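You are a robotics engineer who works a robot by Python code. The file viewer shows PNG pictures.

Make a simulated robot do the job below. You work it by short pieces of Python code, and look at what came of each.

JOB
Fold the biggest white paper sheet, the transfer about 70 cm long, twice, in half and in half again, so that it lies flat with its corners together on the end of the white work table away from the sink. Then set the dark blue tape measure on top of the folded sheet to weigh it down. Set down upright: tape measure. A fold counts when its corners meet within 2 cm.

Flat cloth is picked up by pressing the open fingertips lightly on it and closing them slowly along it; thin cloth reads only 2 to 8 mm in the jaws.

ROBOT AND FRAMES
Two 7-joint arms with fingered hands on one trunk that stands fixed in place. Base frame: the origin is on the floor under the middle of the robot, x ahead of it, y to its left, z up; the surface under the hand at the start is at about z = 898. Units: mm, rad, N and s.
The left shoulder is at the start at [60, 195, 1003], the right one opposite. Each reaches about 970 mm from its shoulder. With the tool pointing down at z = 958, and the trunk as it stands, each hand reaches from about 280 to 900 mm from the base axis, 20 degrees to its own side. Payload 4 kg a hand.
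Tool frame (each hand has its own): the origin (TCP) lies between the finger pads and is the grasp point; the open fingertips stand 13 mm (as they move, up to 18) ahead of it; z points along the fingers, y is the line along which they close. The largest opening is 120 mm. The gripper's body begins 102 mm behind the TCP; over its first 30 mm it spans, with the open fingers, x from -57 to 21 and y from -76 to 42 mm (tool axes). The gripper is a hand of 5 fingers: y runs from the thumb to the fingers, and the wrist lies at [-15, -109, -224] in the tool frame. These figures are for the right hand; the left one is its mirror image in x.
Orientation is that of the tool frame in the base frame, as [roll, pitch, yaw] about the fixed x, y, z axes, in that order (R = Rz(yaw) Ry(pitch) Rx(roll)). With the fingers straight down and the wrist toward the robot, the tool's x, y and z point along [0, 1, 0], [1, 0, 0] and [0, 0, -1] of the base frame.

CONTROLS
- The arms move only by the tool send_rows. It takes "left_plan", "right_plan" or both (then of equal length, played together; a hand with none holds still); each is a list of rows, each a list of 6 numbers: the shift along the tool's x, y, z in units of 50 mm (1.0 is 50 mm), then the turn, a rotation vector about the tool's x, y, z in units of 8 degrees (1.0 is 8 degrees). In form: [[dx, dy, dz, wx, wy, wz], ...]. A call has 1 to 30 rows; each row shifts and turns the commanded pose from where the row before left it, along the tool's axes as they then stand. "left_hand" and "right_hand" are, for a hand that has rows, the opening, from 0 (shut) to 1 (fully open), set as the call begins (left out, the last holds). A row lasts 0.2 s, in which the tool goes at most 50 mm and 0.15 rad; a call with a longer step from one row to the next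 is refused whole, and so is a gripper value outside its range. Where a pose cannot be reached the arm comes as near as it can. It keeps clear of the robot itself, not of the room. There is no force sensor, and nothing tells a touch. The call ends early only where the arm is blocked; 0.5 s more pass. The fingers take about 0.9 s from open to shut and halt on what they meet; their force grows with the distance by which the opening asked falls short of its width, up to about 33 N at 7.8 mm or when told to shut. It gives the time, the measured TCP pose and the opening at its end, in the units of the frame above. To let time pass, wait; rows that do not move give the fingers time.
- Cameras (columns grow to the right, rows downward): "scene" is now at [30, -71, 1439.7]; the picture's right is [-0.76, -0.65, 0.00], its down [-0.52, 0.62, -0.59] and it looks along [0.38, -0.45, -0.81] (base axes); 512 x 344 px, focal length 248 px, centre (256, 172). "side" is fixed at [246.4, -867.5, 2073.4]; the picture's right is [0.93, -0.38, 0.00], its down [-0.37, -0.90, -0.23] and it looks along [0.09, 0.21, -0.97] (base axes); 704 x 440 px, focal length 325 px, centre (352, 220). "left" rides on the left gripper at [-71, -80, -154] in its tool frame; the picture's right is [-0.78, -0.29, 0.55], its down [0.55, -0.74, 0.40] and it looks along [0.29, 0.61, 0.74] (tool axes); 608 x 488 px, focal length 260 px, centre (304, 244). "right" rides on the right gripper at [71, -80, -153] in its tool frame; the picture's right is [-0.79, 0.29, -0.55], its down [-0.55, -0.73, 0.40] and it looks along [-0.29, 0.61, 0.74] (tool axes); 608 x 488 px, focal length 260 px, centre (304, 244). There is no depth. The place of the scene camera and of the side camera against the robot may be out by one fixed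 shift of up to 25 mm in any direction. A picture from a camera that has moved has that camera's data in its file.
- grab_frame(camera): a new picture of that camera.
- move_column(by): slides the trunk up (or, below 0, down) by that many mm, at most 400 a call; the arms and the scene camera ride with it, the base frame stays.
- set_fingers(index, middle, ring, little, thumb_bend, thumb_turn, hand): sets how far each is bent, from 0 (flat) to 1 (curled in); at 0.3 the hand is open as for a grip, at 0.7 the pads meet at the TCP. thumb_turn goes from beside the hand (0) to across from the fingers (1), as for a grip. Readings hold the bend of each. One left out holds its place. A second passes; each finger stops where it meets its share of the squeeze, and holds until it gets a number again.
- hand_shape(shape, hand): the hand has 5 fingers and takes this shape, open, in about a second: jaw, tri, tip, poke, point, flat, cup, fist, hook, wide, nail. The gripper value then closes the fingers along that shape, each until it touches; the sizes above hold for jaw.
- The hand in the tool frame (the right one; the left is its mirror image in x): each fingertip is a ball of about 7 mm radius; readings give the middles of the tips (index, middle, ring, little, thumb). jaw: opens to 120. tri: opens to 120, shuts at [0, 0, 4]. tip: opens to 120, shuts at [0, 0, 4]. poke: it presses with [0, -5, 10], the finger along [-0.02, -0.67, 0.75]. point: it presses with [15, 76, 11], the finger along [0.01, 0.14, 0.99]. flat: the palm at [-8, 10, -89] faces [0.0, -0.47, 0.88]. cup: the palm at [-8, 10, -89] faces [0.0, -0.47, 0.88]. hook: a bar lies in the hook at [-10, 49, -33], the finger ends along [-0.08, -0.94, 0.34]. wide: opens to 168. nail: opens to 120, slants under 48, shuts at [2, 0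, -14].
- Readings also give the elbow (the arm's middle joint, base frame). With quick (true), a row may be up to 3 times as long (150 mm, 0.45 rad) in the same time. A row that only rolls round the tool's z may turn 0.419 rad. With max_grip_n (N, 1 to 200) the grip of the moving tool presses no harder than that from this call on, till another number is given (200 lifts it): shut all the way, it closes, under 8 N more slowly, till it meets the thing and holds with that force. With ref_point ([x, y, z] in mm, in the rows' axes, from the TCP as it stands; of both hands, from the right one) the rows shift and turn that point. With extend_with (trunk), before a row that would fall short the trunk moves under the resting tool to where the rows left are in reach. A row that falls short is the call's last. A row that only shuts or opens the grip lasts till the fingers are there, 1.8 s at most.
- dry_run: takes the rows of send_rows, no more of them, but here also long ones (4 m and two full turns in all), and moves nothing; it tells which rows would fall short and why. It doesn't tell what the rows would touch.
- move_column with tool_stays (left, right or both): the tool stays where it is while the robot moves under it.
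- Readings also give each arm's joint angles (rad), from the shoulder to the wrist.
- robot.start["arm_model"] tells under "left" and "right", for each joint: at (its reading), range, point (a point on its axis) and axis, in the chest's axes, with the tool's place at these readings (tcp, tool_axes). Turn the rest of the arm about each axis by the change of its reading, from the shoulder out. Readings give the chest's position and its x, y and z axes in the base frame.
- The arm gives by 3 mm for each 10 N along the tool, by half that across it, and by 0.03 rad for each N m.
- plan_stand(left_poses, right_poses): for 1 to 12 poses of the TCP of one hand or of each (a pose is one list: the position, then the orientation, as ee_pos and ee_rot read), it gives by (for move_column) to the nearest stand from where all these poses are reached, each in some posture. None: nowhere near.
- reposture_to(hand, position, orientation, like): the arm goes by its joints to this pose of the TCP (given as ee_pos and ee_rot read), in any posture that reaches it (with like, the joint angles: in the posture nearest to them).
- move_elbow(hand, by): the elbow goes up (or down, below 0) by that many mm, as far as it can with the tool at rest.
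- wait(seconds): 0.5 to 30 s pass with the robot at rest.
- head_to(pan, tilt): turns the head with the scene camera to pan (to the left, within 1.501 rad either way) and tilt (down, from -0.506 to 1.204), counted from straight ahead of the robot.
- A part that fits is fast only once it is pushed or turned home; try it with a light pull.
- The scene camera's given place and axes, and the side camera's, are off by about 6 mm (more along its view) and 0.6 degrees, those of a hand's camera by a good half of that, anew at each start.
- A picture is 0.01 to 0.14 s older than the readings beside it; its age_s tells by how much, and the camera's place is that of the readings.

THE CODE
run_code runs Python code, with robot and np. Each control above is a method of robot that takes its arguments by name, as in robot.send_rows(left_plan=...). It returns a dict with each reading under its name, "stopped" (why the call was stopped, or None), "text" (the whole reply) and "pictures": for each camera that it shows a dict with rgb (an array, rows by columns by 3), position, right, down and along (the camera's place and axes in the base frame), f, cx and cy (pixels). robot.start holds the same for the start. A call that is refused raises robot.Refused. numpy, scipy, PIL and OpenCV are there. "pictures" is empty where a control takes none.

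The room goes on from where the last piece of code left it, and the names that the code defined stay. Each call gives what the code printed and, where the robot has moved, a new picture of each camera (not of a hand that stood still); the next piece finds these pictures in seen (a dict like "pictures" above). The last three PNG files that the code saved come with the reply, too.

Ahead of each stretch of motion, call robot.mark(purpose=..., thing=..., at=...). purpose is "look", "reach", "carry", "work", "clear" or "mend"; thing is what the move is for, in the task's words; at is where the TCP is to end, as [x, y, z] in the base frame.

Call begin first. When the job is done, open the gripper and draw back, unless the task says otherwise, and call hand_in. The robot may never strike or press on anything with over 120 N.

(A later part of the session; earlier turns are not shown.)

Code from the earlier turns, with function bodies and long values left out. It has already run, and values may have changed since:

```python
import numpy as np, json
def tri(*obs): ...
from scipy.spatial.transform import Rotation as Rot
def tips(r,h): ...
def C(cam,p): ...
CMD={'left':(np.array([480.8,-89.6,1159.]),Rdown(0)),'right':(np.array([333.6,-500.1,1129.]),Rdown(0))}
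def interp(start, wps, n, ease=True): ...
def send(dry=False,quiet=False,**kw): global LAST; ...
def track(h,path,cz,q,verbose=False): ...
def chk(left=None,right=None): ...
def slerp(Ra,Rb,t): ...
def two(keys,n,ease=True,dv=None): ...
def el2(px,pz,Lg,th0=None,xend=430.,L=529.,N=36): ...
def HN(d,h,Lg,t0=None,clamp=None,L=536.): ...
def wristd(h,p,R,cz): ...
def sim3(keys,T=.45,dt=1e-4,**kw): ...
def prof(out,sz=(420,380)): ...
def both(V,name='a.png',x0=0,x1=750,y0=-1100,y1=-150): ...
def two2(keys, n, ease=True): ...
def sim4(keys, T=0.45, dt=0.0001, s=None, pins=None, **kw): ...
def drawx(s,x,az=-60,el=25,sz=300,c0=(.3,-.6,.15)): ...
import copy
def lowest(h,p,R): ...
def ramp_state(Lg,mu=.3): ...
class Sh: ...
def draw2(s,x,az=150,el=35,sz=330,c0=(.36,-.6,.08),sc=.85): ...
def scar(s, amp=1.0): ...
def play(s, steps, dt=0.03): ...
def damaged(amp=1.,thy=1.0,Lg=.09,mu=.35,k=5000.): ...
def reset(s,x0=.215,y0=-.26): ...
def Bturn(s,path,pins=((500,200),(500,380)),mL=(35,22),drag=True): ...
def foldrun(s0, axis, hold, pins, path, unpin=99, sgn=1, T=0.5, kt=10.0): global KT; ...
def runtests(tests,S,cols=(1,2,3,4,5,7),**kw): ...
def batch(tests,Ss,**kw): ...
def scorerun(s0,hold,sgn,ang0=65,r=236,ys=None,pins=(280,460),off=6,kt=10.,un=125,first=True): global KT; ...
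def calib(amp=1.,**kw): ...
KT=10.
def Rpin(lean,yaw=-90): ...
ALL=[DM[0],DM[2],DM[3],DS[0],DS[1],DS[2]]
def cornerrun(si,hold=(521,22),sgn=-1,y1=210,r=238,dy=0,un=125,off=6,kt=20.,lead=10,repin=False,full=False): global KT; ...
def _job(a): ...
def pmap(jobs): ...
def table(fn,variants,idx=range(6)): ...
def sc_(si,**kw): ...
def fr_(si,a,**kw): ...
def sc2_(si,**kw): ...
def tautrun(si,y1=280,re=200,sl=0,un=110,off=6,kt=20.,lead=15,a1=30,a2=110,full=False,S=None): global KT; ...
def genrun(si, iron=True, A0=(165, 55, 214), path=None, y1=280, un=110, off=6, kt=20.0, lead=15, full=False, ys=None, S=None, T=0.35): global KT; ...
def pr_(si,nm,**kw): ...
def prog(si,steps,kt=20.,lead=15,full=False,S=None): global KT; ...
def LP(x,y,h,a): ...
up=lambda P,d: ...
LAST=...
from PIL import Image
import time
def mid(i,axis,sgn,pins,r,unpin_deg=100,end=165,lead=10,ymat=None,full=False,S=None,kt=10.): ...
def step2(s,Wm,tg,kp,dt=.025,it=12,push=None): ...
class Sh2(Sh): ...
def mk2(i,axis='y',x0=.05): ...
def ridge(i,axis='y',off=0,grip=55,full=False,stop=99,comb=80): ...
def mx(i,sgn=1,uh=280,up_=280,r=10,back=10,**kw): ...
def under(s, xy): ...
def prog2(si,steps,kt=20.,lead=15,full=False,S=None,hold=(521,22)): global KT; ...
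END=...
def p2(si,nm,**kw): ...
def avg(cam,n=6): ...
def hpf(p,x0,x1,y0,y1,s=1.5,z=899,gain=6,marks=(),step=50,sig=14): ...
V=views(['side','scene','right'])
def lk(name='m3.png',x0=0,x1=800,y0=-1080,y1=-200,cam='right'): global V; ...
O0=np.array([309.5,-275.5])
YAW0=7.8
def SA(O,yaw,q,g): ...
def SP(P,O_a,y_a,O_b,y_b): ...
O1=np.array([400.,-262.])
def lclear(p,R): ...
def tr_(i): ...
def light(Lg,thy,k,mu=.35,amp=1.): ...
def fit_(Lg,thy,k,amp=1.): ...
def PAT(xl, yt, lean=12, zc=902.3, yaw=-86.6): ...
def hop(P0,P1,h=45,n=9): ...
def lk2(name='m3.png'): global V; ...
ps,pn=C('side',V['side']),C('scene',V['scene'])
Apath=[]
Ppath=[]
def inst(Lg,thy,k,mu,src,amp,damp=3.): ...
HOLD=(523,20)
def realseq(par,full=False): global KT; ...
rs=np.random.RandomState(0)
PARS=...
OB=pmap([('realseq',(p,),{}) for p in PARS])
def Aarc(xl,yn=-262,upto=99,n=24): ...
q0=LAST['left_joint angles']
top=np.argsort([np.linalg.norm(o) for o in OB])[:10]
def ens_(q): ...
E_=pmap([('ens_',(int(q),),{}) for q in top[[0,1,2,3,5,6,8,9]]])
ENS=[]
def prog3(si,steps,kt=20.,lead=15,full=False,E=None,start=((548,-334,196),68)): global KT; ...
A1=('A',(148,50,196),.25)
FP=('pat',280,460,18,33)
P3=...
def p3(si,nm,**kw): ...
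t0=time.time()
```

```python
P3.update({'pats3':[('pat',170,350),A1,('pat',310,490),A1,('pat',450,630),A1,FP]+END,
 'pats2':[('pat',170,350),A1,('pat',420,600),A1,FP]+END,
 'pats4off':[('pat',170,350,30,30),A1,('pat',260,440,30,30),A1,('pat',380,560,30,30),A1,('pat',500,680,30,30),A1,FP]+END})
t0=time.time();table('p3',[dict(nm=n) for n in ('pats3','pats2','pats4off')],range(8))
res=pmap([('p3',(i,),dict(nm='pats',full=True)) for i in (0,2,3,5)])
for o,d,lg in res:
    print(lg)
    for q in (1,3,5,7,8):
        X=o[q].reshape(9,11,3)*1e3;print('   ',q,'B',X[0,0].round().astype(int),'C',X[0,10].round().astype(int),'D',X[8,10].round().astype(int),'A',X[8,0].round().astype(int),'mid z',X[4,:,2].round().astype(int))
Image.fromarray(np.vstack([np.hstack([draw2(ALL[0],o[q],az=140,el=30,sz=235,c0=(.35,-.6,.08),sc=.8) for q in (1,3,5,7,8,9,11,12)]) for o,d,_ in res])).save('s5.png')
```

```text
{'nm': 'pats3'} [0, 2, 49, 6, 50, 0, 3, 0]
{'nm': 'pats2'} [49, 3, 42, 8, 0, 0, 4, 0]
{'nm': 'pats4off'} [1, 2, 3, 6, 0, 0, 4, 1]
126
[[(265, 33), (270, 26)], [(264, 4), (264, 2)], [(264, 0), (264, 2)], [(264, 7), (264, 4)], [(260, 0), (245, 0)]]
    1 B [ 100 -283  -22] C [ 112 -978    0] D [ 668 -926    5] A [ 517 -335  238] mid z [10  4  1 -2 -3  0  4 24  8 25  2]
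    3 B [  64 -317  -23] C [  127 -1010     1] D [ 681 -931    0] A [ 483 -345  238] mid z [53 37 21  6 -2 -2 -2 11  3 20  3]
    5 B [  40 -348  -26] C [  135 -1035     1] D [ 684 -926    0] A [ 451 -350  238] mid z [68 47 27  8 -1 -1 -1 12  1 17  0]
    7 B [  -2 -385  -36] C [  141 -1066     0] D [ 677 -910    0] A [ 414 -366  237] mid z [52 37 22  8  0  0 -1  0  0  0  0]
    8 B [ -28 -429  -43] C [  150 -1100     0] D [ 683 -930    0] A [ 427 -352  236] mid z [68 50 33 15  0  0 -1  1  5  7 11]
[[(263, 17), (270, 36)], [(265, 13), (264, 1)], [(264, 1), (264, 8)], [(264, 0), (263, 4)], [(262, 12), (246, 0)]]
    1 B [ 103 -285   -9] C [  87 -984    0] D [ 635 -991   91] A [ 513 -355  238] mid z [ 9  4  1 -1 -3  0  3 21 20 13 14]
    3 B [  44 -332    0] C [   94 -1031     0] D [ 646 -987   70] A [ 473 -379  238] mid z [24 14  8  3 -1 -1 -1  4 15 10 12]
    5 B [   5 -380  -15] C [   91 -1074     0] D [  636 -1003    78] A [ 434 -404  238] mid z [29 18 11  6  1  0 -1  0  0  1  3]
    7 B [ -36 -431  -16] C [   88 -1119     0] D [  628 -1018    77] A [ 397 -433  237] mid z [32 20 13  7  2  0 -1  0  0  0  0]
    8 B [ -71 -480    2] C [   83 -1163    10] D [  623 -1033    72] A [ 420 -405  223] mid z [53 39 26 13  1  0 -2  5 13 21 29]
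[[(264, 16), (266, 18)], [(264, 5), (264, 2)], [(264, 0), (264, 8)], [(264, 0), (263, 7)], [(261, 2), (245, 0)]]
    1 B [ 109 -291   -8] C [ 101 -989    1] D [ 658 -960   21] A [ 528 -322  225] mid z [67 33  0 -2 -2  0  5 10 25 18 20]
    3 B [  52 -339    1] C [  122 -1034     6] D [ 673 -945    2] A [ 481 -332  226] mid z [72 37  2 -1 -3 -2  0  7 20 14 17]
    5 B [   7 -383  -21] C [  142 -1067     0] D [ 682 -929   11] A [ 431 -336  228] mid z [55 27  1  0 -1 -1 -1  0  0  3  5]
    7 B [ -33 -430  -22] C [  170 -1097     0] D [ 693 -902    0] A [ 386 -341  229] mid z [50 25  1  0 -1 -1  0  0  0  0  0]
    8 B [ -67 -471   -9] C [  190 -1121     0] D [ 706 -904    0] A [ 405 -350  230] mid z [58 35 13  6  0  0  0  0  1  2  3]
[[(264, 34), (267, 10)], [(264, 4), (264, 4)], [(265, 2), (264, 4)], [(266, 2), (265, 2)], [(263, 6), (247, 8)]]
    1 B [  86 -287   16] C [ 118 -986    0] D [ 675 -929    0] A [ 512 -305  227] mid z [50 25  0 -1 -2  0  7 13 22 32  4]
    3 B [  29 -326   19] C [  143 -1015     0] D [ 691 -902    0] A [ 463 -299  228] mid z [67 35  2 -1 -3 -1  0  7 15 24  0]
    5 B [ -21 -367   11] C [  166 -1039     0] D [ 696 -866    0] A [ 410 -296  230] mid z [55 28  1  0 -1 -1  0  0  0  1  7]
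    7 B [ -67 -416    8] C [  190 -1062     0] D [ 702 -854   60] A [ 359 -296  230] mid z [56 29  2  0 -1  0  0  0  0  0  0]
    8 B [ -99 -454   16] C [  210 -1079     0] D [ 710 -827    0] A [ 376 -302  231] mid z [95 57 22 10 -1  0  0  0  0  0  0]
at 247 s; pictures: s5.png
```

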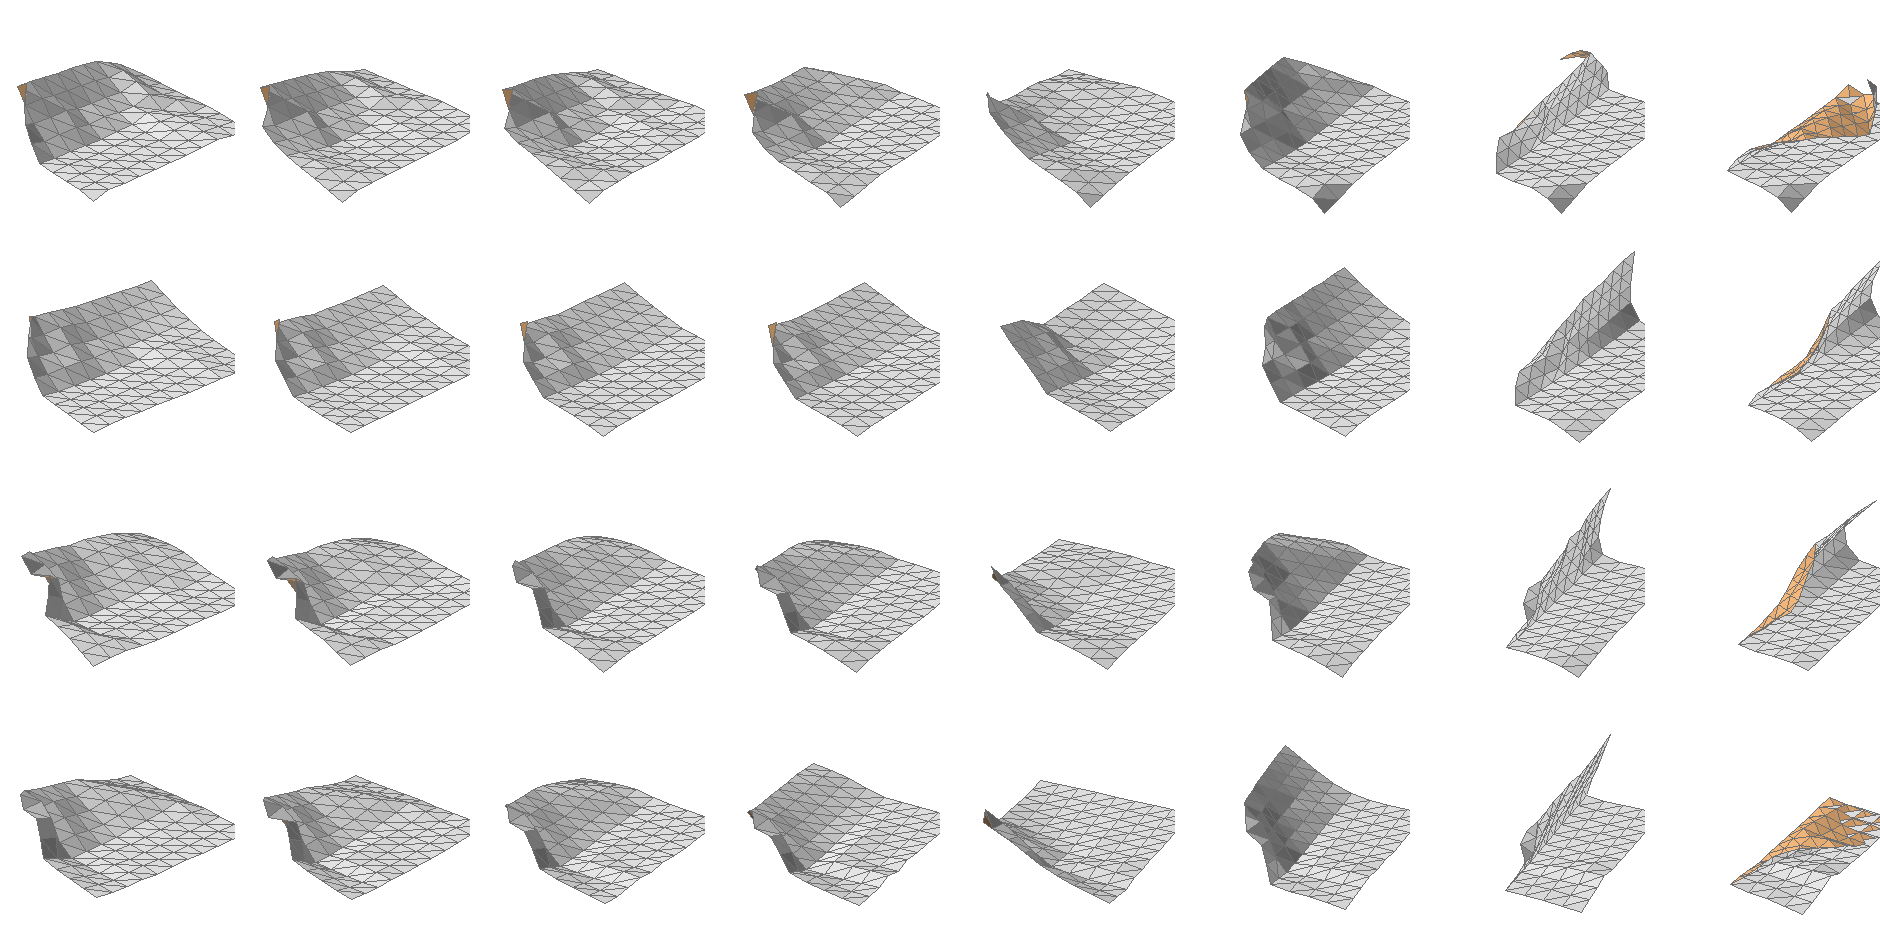

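```python
def prog4(si,steps,kt=20.,lead=15,full=False,E=None,start=((548,-334,196),68)):
    # world frame: pats drag the line to x=xl, near edge y=-262; 'A' steps: (q, xl)
    global KT;KT=kt;s=copy.deepcopy((E or ENS)[si]);P={};outs=[];g=start[1];n=0;log=[];hold=HOLD;cur=(hold,np.array(start[0],float),g,(0,-1,0));nom={}
    for st in steps:
        if st[0]=='A':
            q=st[1];xl=st[2];g1=min(np.degrees(np.arctan2(q[2],q[0]))+lead,165);cur=(hold,np.array([xl+q[0],-284-q[1],q[2]],float),g1,(0,-1,0))
            o=play(s,[(st[3] if len(st)>3 else .35,{**{k:(m,(xl-b,-262-y,0)) for k,(m,y,b) in nom.items()},'h':cur+(g,)})]);g=g1
        elif st[0]=='pat':
            if nom: play(s,[(.5,{'h':cur+(g,)})])
            pa,pb=(s.bary(np.array([.07,y]))@s.x*1e3 for y in (.21,.63));e2=(pb-pa)*[1,1,0];e2/=np.linalg.norm(e2);e1=np.array([-e2[1],e2[0],0]);F0=(pa+pb)/2*[1,1,0]+e1*208-e2*420
            nom={};H={};zz=[F0[:2].round().tolist(),round(np.degrees(np.arctan2(e1[1],e1[0])),1)]
            for y,b in zip(st[1:3],st[3:5] if len(st)>3 else (18,18)):
                xy=(F0+e2*y-e1*b)[:2];m,z=under(s,xy)
                if m is None: continue
                n+=1;nom['q%d'%n]=(m,y,b);H['q%d'%n]=(m,np.r_[xy,0]);zz.append((int(m[0]),int(z)))
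            log.append(zz);o=play(s,[(.24,{**H,'h':cur+(g,)})])
        else: nom={};continue
        outs.append(o[-1])
    X=s.x.reshape(9,11,3)*1e3;d=np.linalg.norm((X-X[::-1])[...,:2],axis=2)
    return (outs,d.mean(),log) if full else int(d.mean())
B1=('A',(148,50,196),400,.45)
END4=[('A',(90,25,228),445,.5),('A',(0,10,236),475,.45),('A',(-80,0,222),475),('free',),('A',(-80,0,222),475,.5),('A',(-160,0,170),475),('A',(-238,0,25),475),('A',(-238,0,25),475)]
END5=[e for i,e in enumerate(END4) if i!=4]
IR=[('pat',170,350),B1,('pat',260,440),B1,('pat',380,560),B1,('pat',500,680),B1,FP]
P4={'wait':IR+END4,'nowait':IR+END5}
def p4(si,nm,**kw): return prog4(si,P4[nm],**kw)
t0=time.time();table('p4',[dict(nm=n) for n in P4],range(8))
```

```text
{'nm': 'wait'} [1, 2, 3, 6, 50, 1, 49, 0]
{'nm': 'nowait'} [1, 2, 3, 6, 53, 1, 50, 0]
131
at 247 s; pictures: none, as the robot has not moved
```

```python
def pat(xy,yawS,ym,xl=400,b=18,yn=-262,lean=12,pre=None,n_down=5,n_drag=5):
    P0=PAT(xy[0],xy[1],lean,yaw=-86.6+yawS);P1=PAT(xl-b,yn-ym,lean)
    R_=(pre or [])+interp(pre[-1] if pre else CMD['right'],[up(P0,30),P0],n_down)+[P0]+interp(P0,[P1],n_drag)
    return R_
R_=pat((360,-457),2.4,170,n_down=6);print(chk(right=R_))
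robot.mark(purpose='work',thing='white paper sheet',at=list(map(float,R_[-1][0])))
r=send(right=R_);print(np.round(tips(r,'right'),1));lk2()
```

```text
every row is in reach
t 250.3 stopped None chest 1166.9
right [ 389.6 -523.2  892. ] err [-0.5 -0.2  1.8] rot [-0.1 -0.2 -0. ] w 167.6 elbow [261.8, -295.4, 1440.9]
[[ 398.6 -614.   908.2]
 [ 381.5 -615.7  905.5]
 [ 365.2 -616.5  906.1]
 [ 342.5 -616.2  919.7]
 [ 382.  -432.   905. ]]
at 251 s; pictures: scene, right, side, m3.png
```

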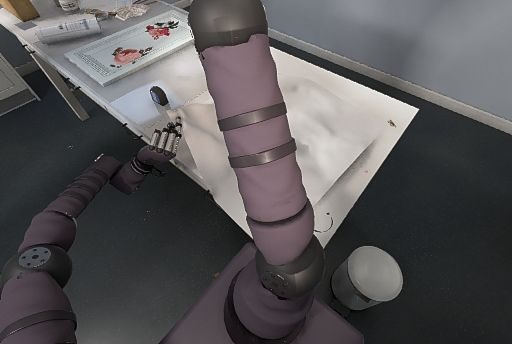

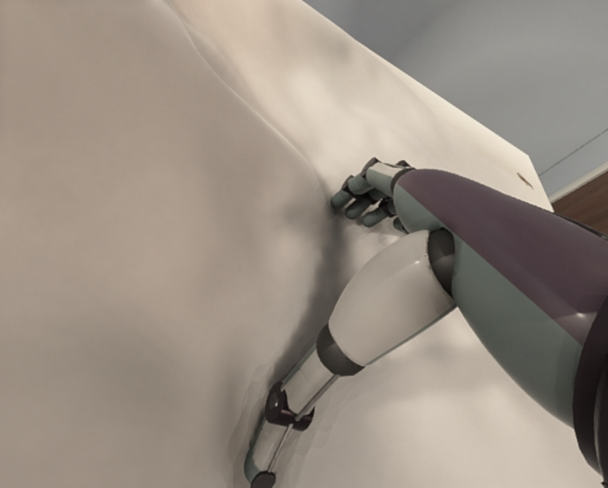

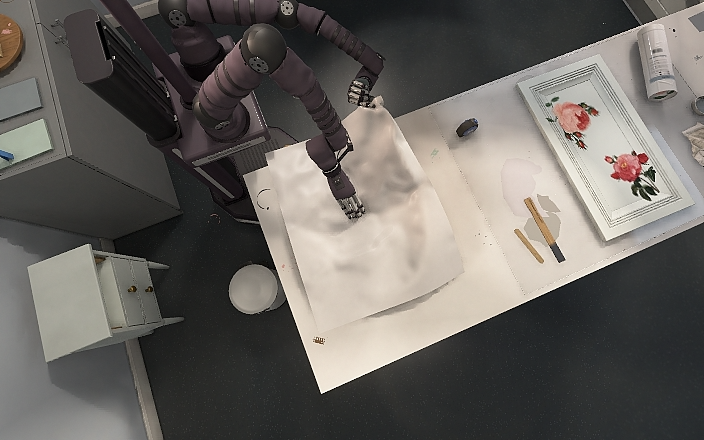

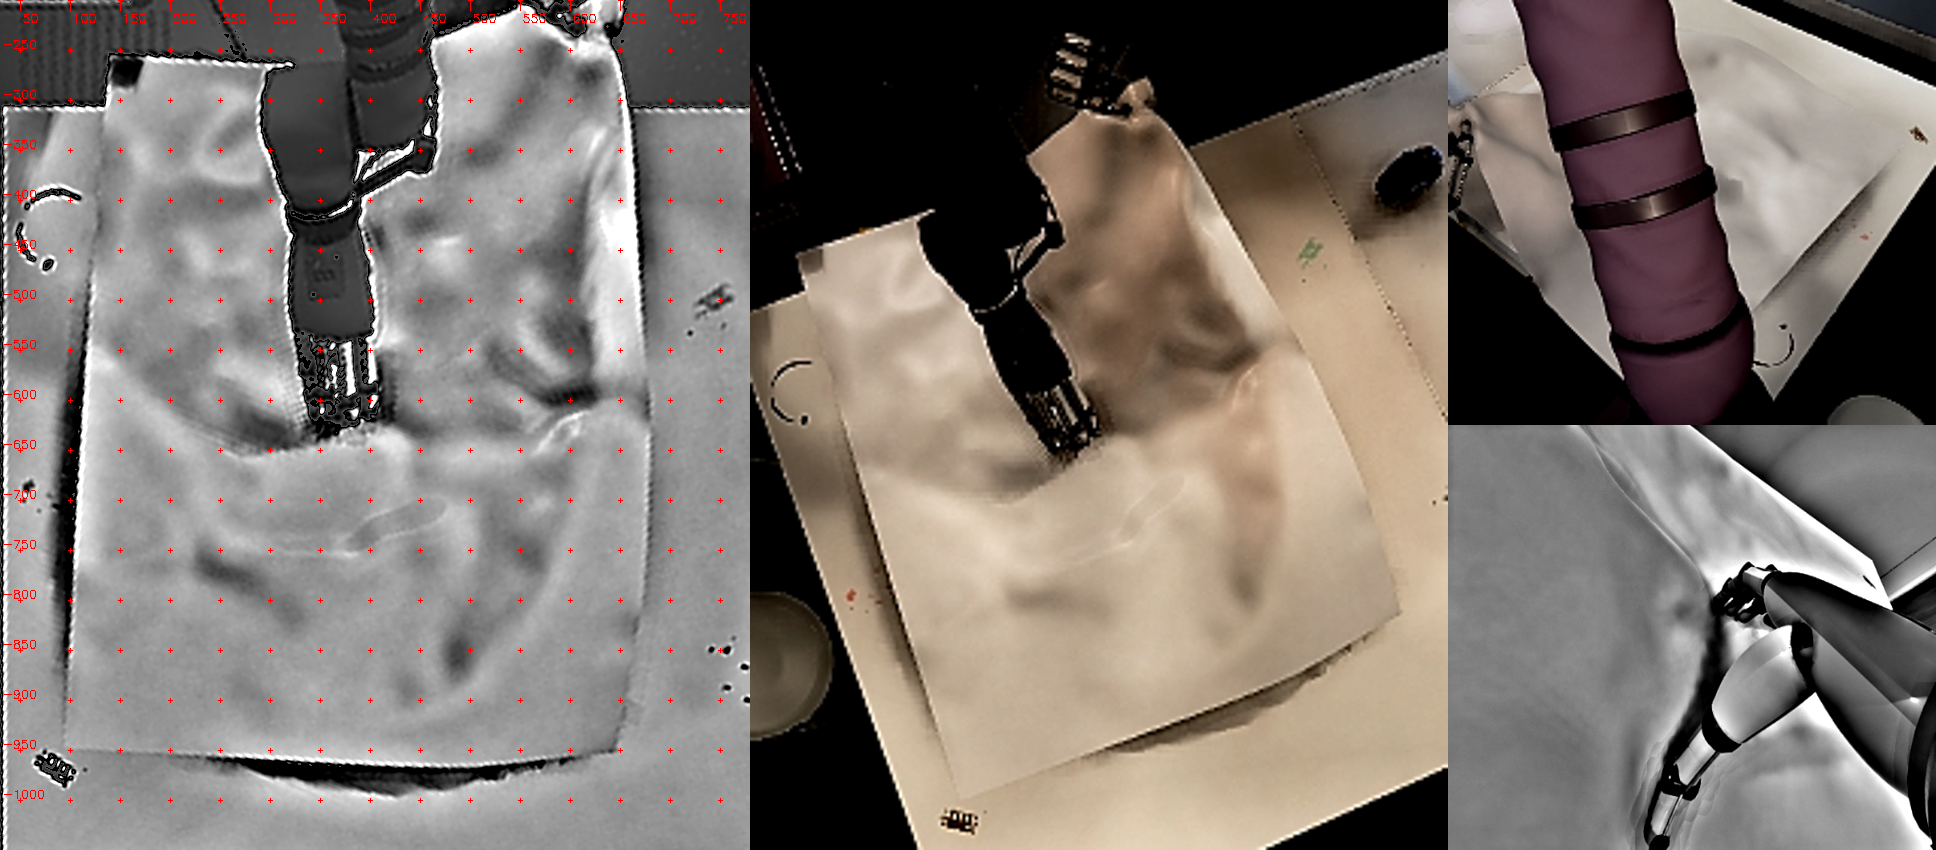

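```python
def lift_to(xt,yt,yawS,h=42,n=6,lean=12):
    P0=CMD['right'];P1=PAT(xt,yt,lean,yaw=-86.6+yawS);return interp(P0,[up(P0,35),((P0[0]+P1[0])/2+[0,0,h+12],slerp(P0[1],P1[1],.5)),up(P1,h)],n)
R_=lift_to(368,-540,1,h=50);print(chk(right=R_))
robot.mark(purpose='work',thing='white paper sheet',at=list(map(float,PAT(382,-522)[0])))
r=send(right=R_);print(np.round(tips(r,'right'),1));lk2()
```

```text
every row is in reach
t 253.3 stopped None chest 1166.7
right [ 377.4 -629.5  942.5] err [-0.3  1.3  2.3] rot [-0.2  0.  -0.2] w 167.5 elbow [237.4, -325.1, 1446.4]
[[ 388.3 -720.1  958.9]
 [ 372.1 -721.2  955.3]
 [ 354.9 -723.3  956.6]
 [ 332.2 -723.4  970.1]
 [ 366.7 -538.1  956. ]]
at 253 s; pictures: scene, right, side, m3.png
```

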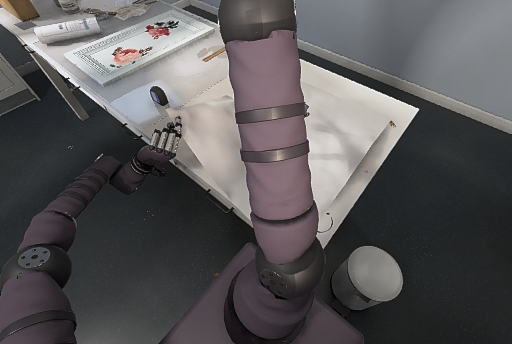

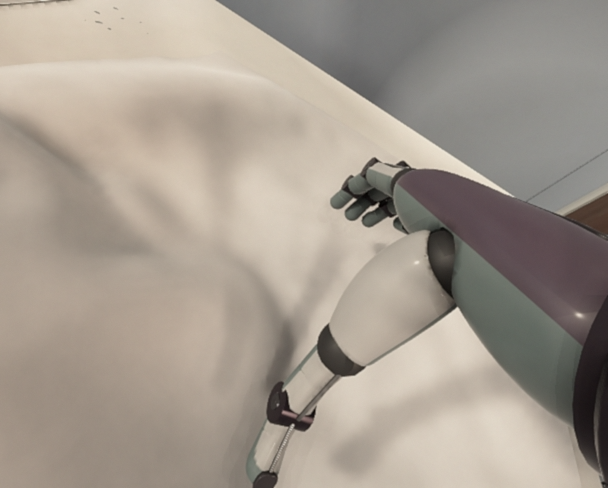

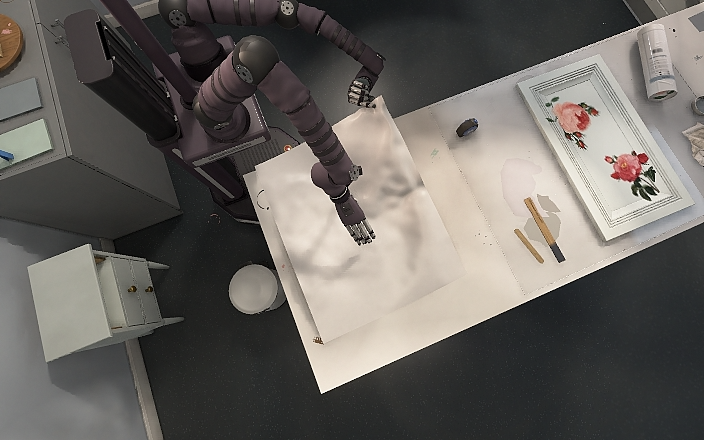

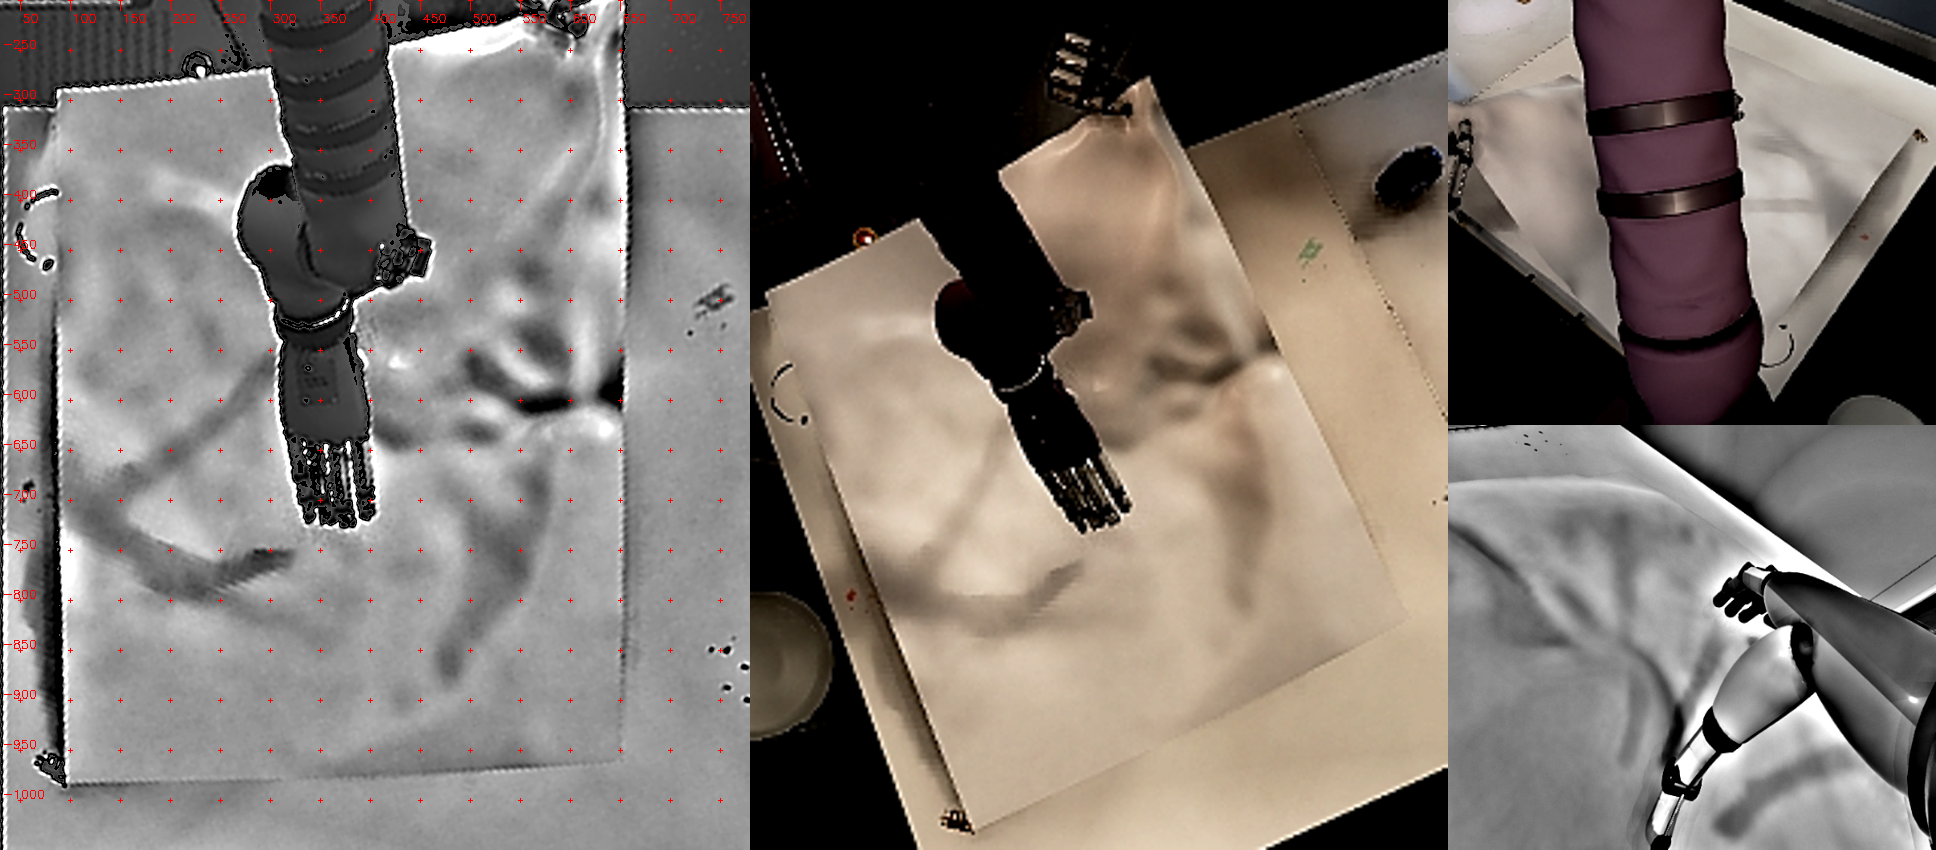

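```python
R_=pat((352,-543),1.0,260,n_down=6);print(chk(right=R_))
r=send(right=R_);print(np.round(tips(r,'right'),1));lk2()
```

```text
every row is in reach
t 256.2 stopped None chest 1166.9
right [ 389.8 -614.3  892.7] err [-0.3 -1.3  2.5] rot [-0.1 -0.2 -0.4] w 167.5 elbow [234.7, -361.9, 1424.0]
[[ 399.5 -705.   909. ]
 [ 382.3 -706.6  906.2]
 [ 366.1 -707.8  906.9]
 [ 343.4 -707.6  920.4]
 [ 380.5 -522.8  906.3]]
at 256 s; pictures: scene, right, side, m3.png
```

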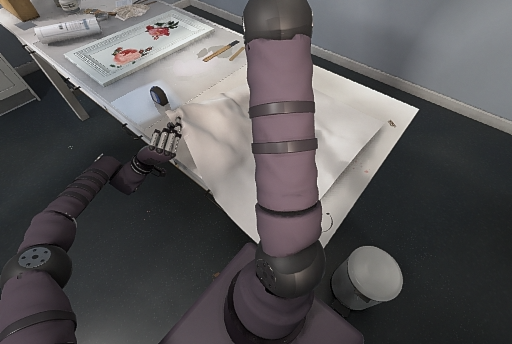

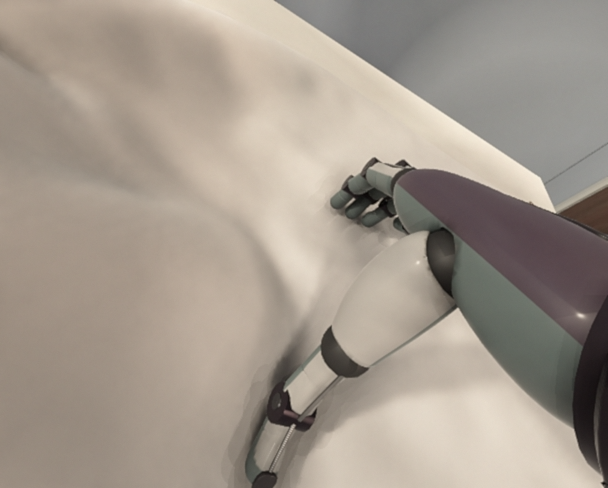

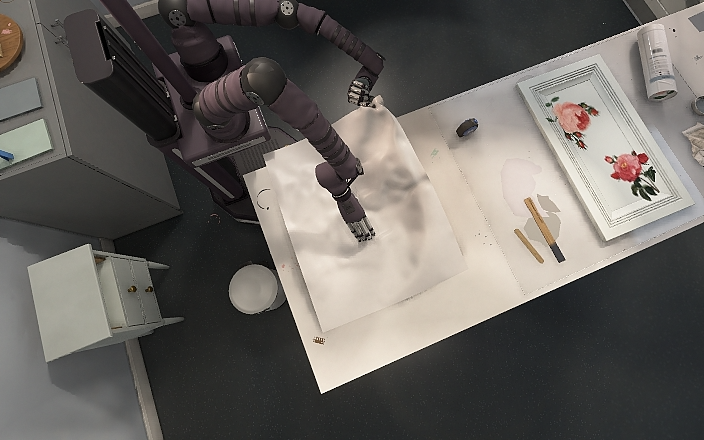

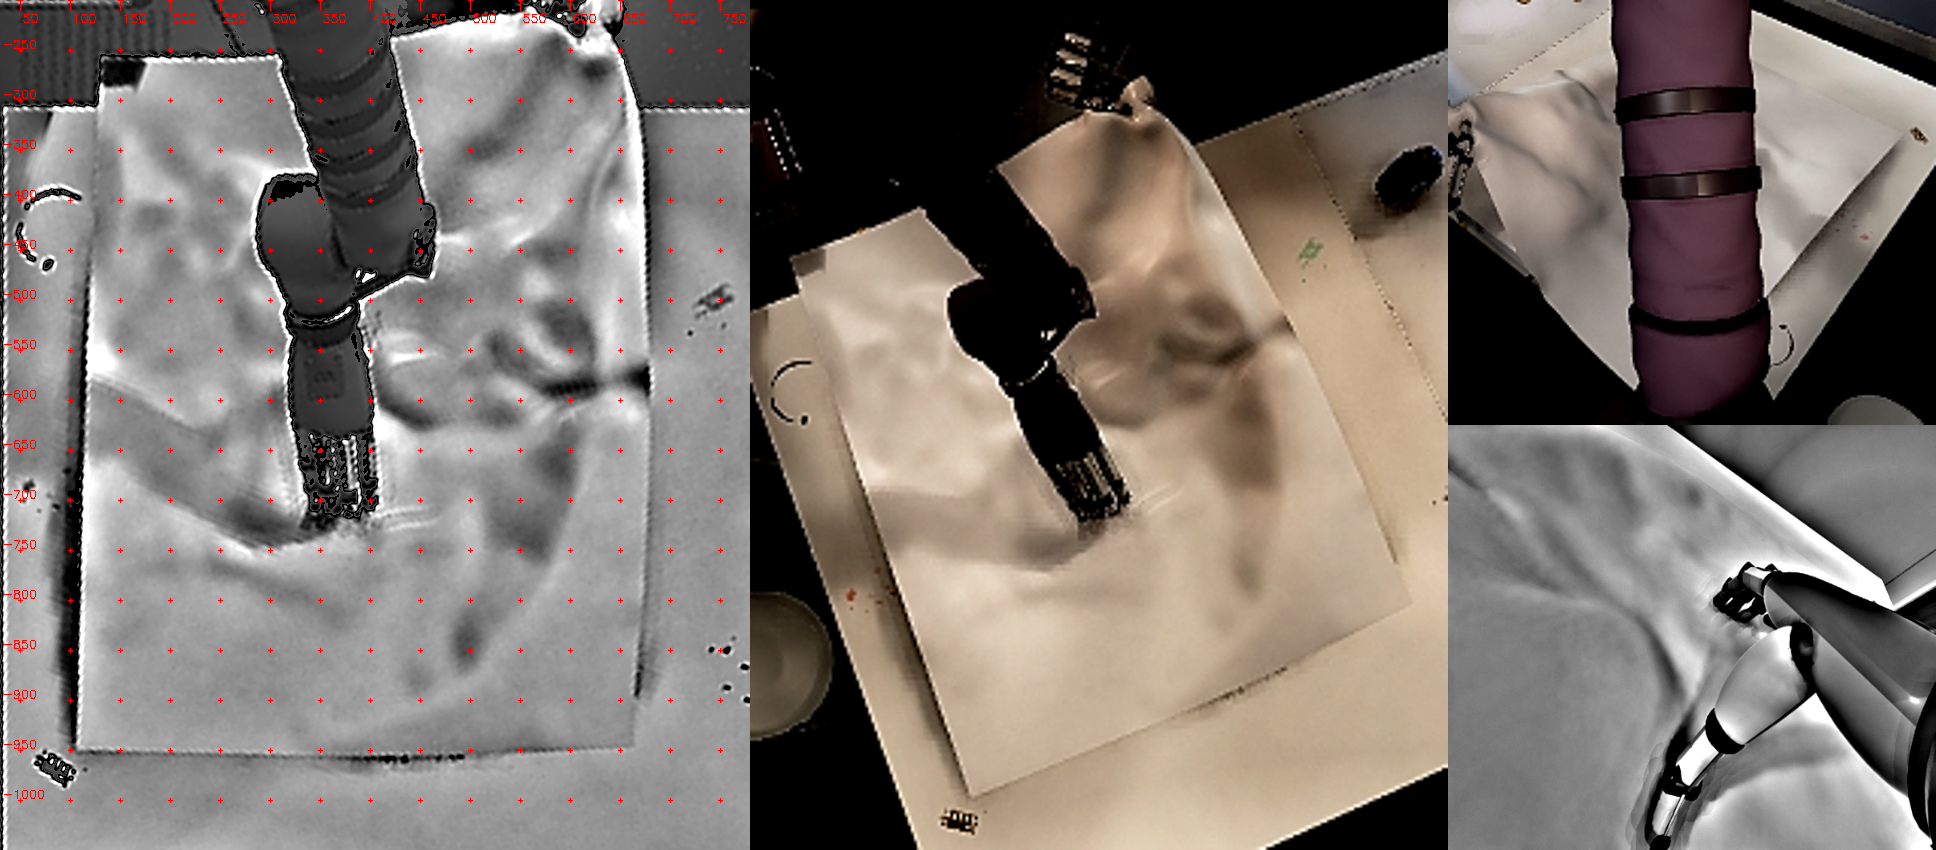

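```python
R_=lift_to(358,-660,1,h=42);print(chk(right=R_))
robot.mark(purpose='work',thing='white paper sheet',at=list(map(float,PAT(382,-642)[0])))
r=send(right=R_);print(np.round(tips(r,'right'),1));lk2()
```

```text
every row is in reach
t 258.2 stopped None chest 1167.0
right [ 368.2 -748.8  932.3] err [0.5 2.  0.1] rot [-0.3 -0.1  0. ] w 167.3 elbow [150.5, -439.6, 1408.0]
[[ 378.6 -839.4  948.8]
 [ 362.  -839.9  945.5]
 [ 345.3 -842.5  946.7]
 [ 322.5 -842.4  960.1]
 [ 357.8 -658.5  943.7]]
at 258 s; pictures: scene, right, side, m3.png
```

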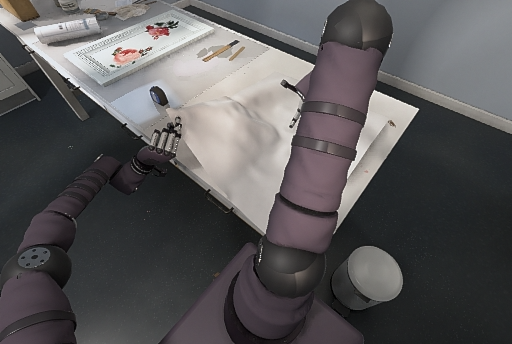

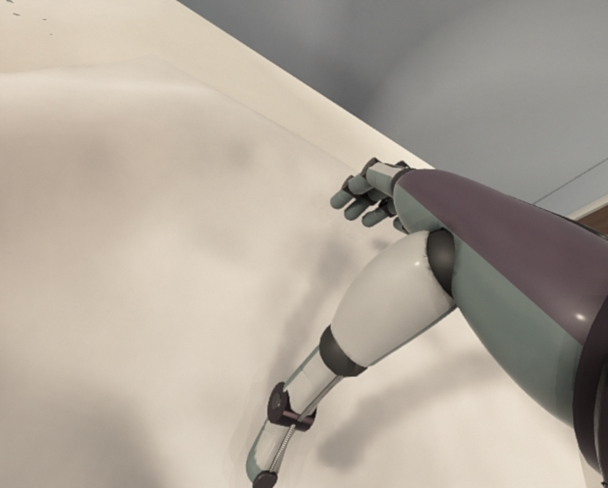

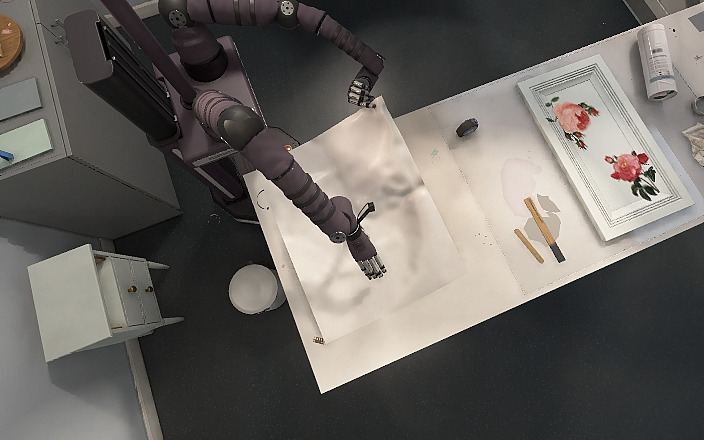

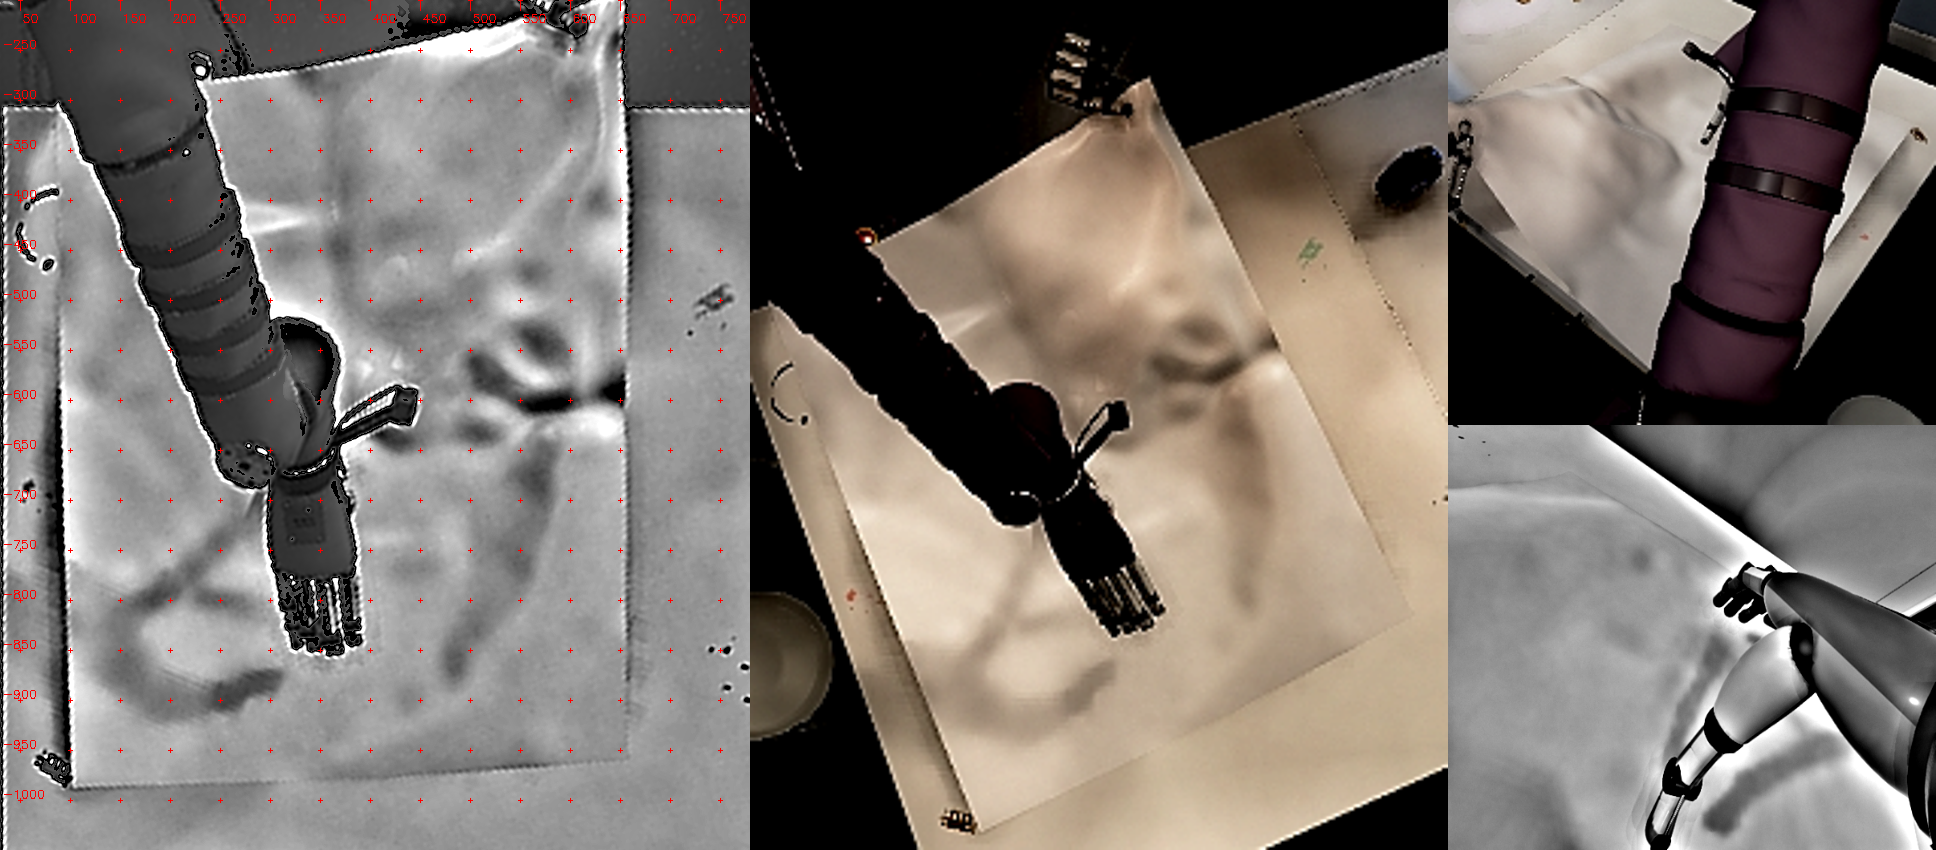

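```python
R_=pat((357,-659),1.3,380,n_down=5);print(chk(right=R_))
r=send(right=R_);print(np.round(tips(r,'right'),1));lk2()
```

```text
every row is in reach
t 261.0 stopped None chest 1167.0
right [ 389.9 -732.2  893.4] err [-0.2  0.8  3.2] rot [-0.1 -0.2 -0.3] w 167.4 elbow [206.5, -430.1, 1388.7]
[[ 399.3 -822.9  909.7]
 [ 381.7 -823.6  907.2]
 [ 365.9 -825.6  907.6]
 [ 343.2 -825.4  921.1]
 [ 381.2 -640.9  905.1]]
at 261 s; pictures: scene, right, side, m3.png
```

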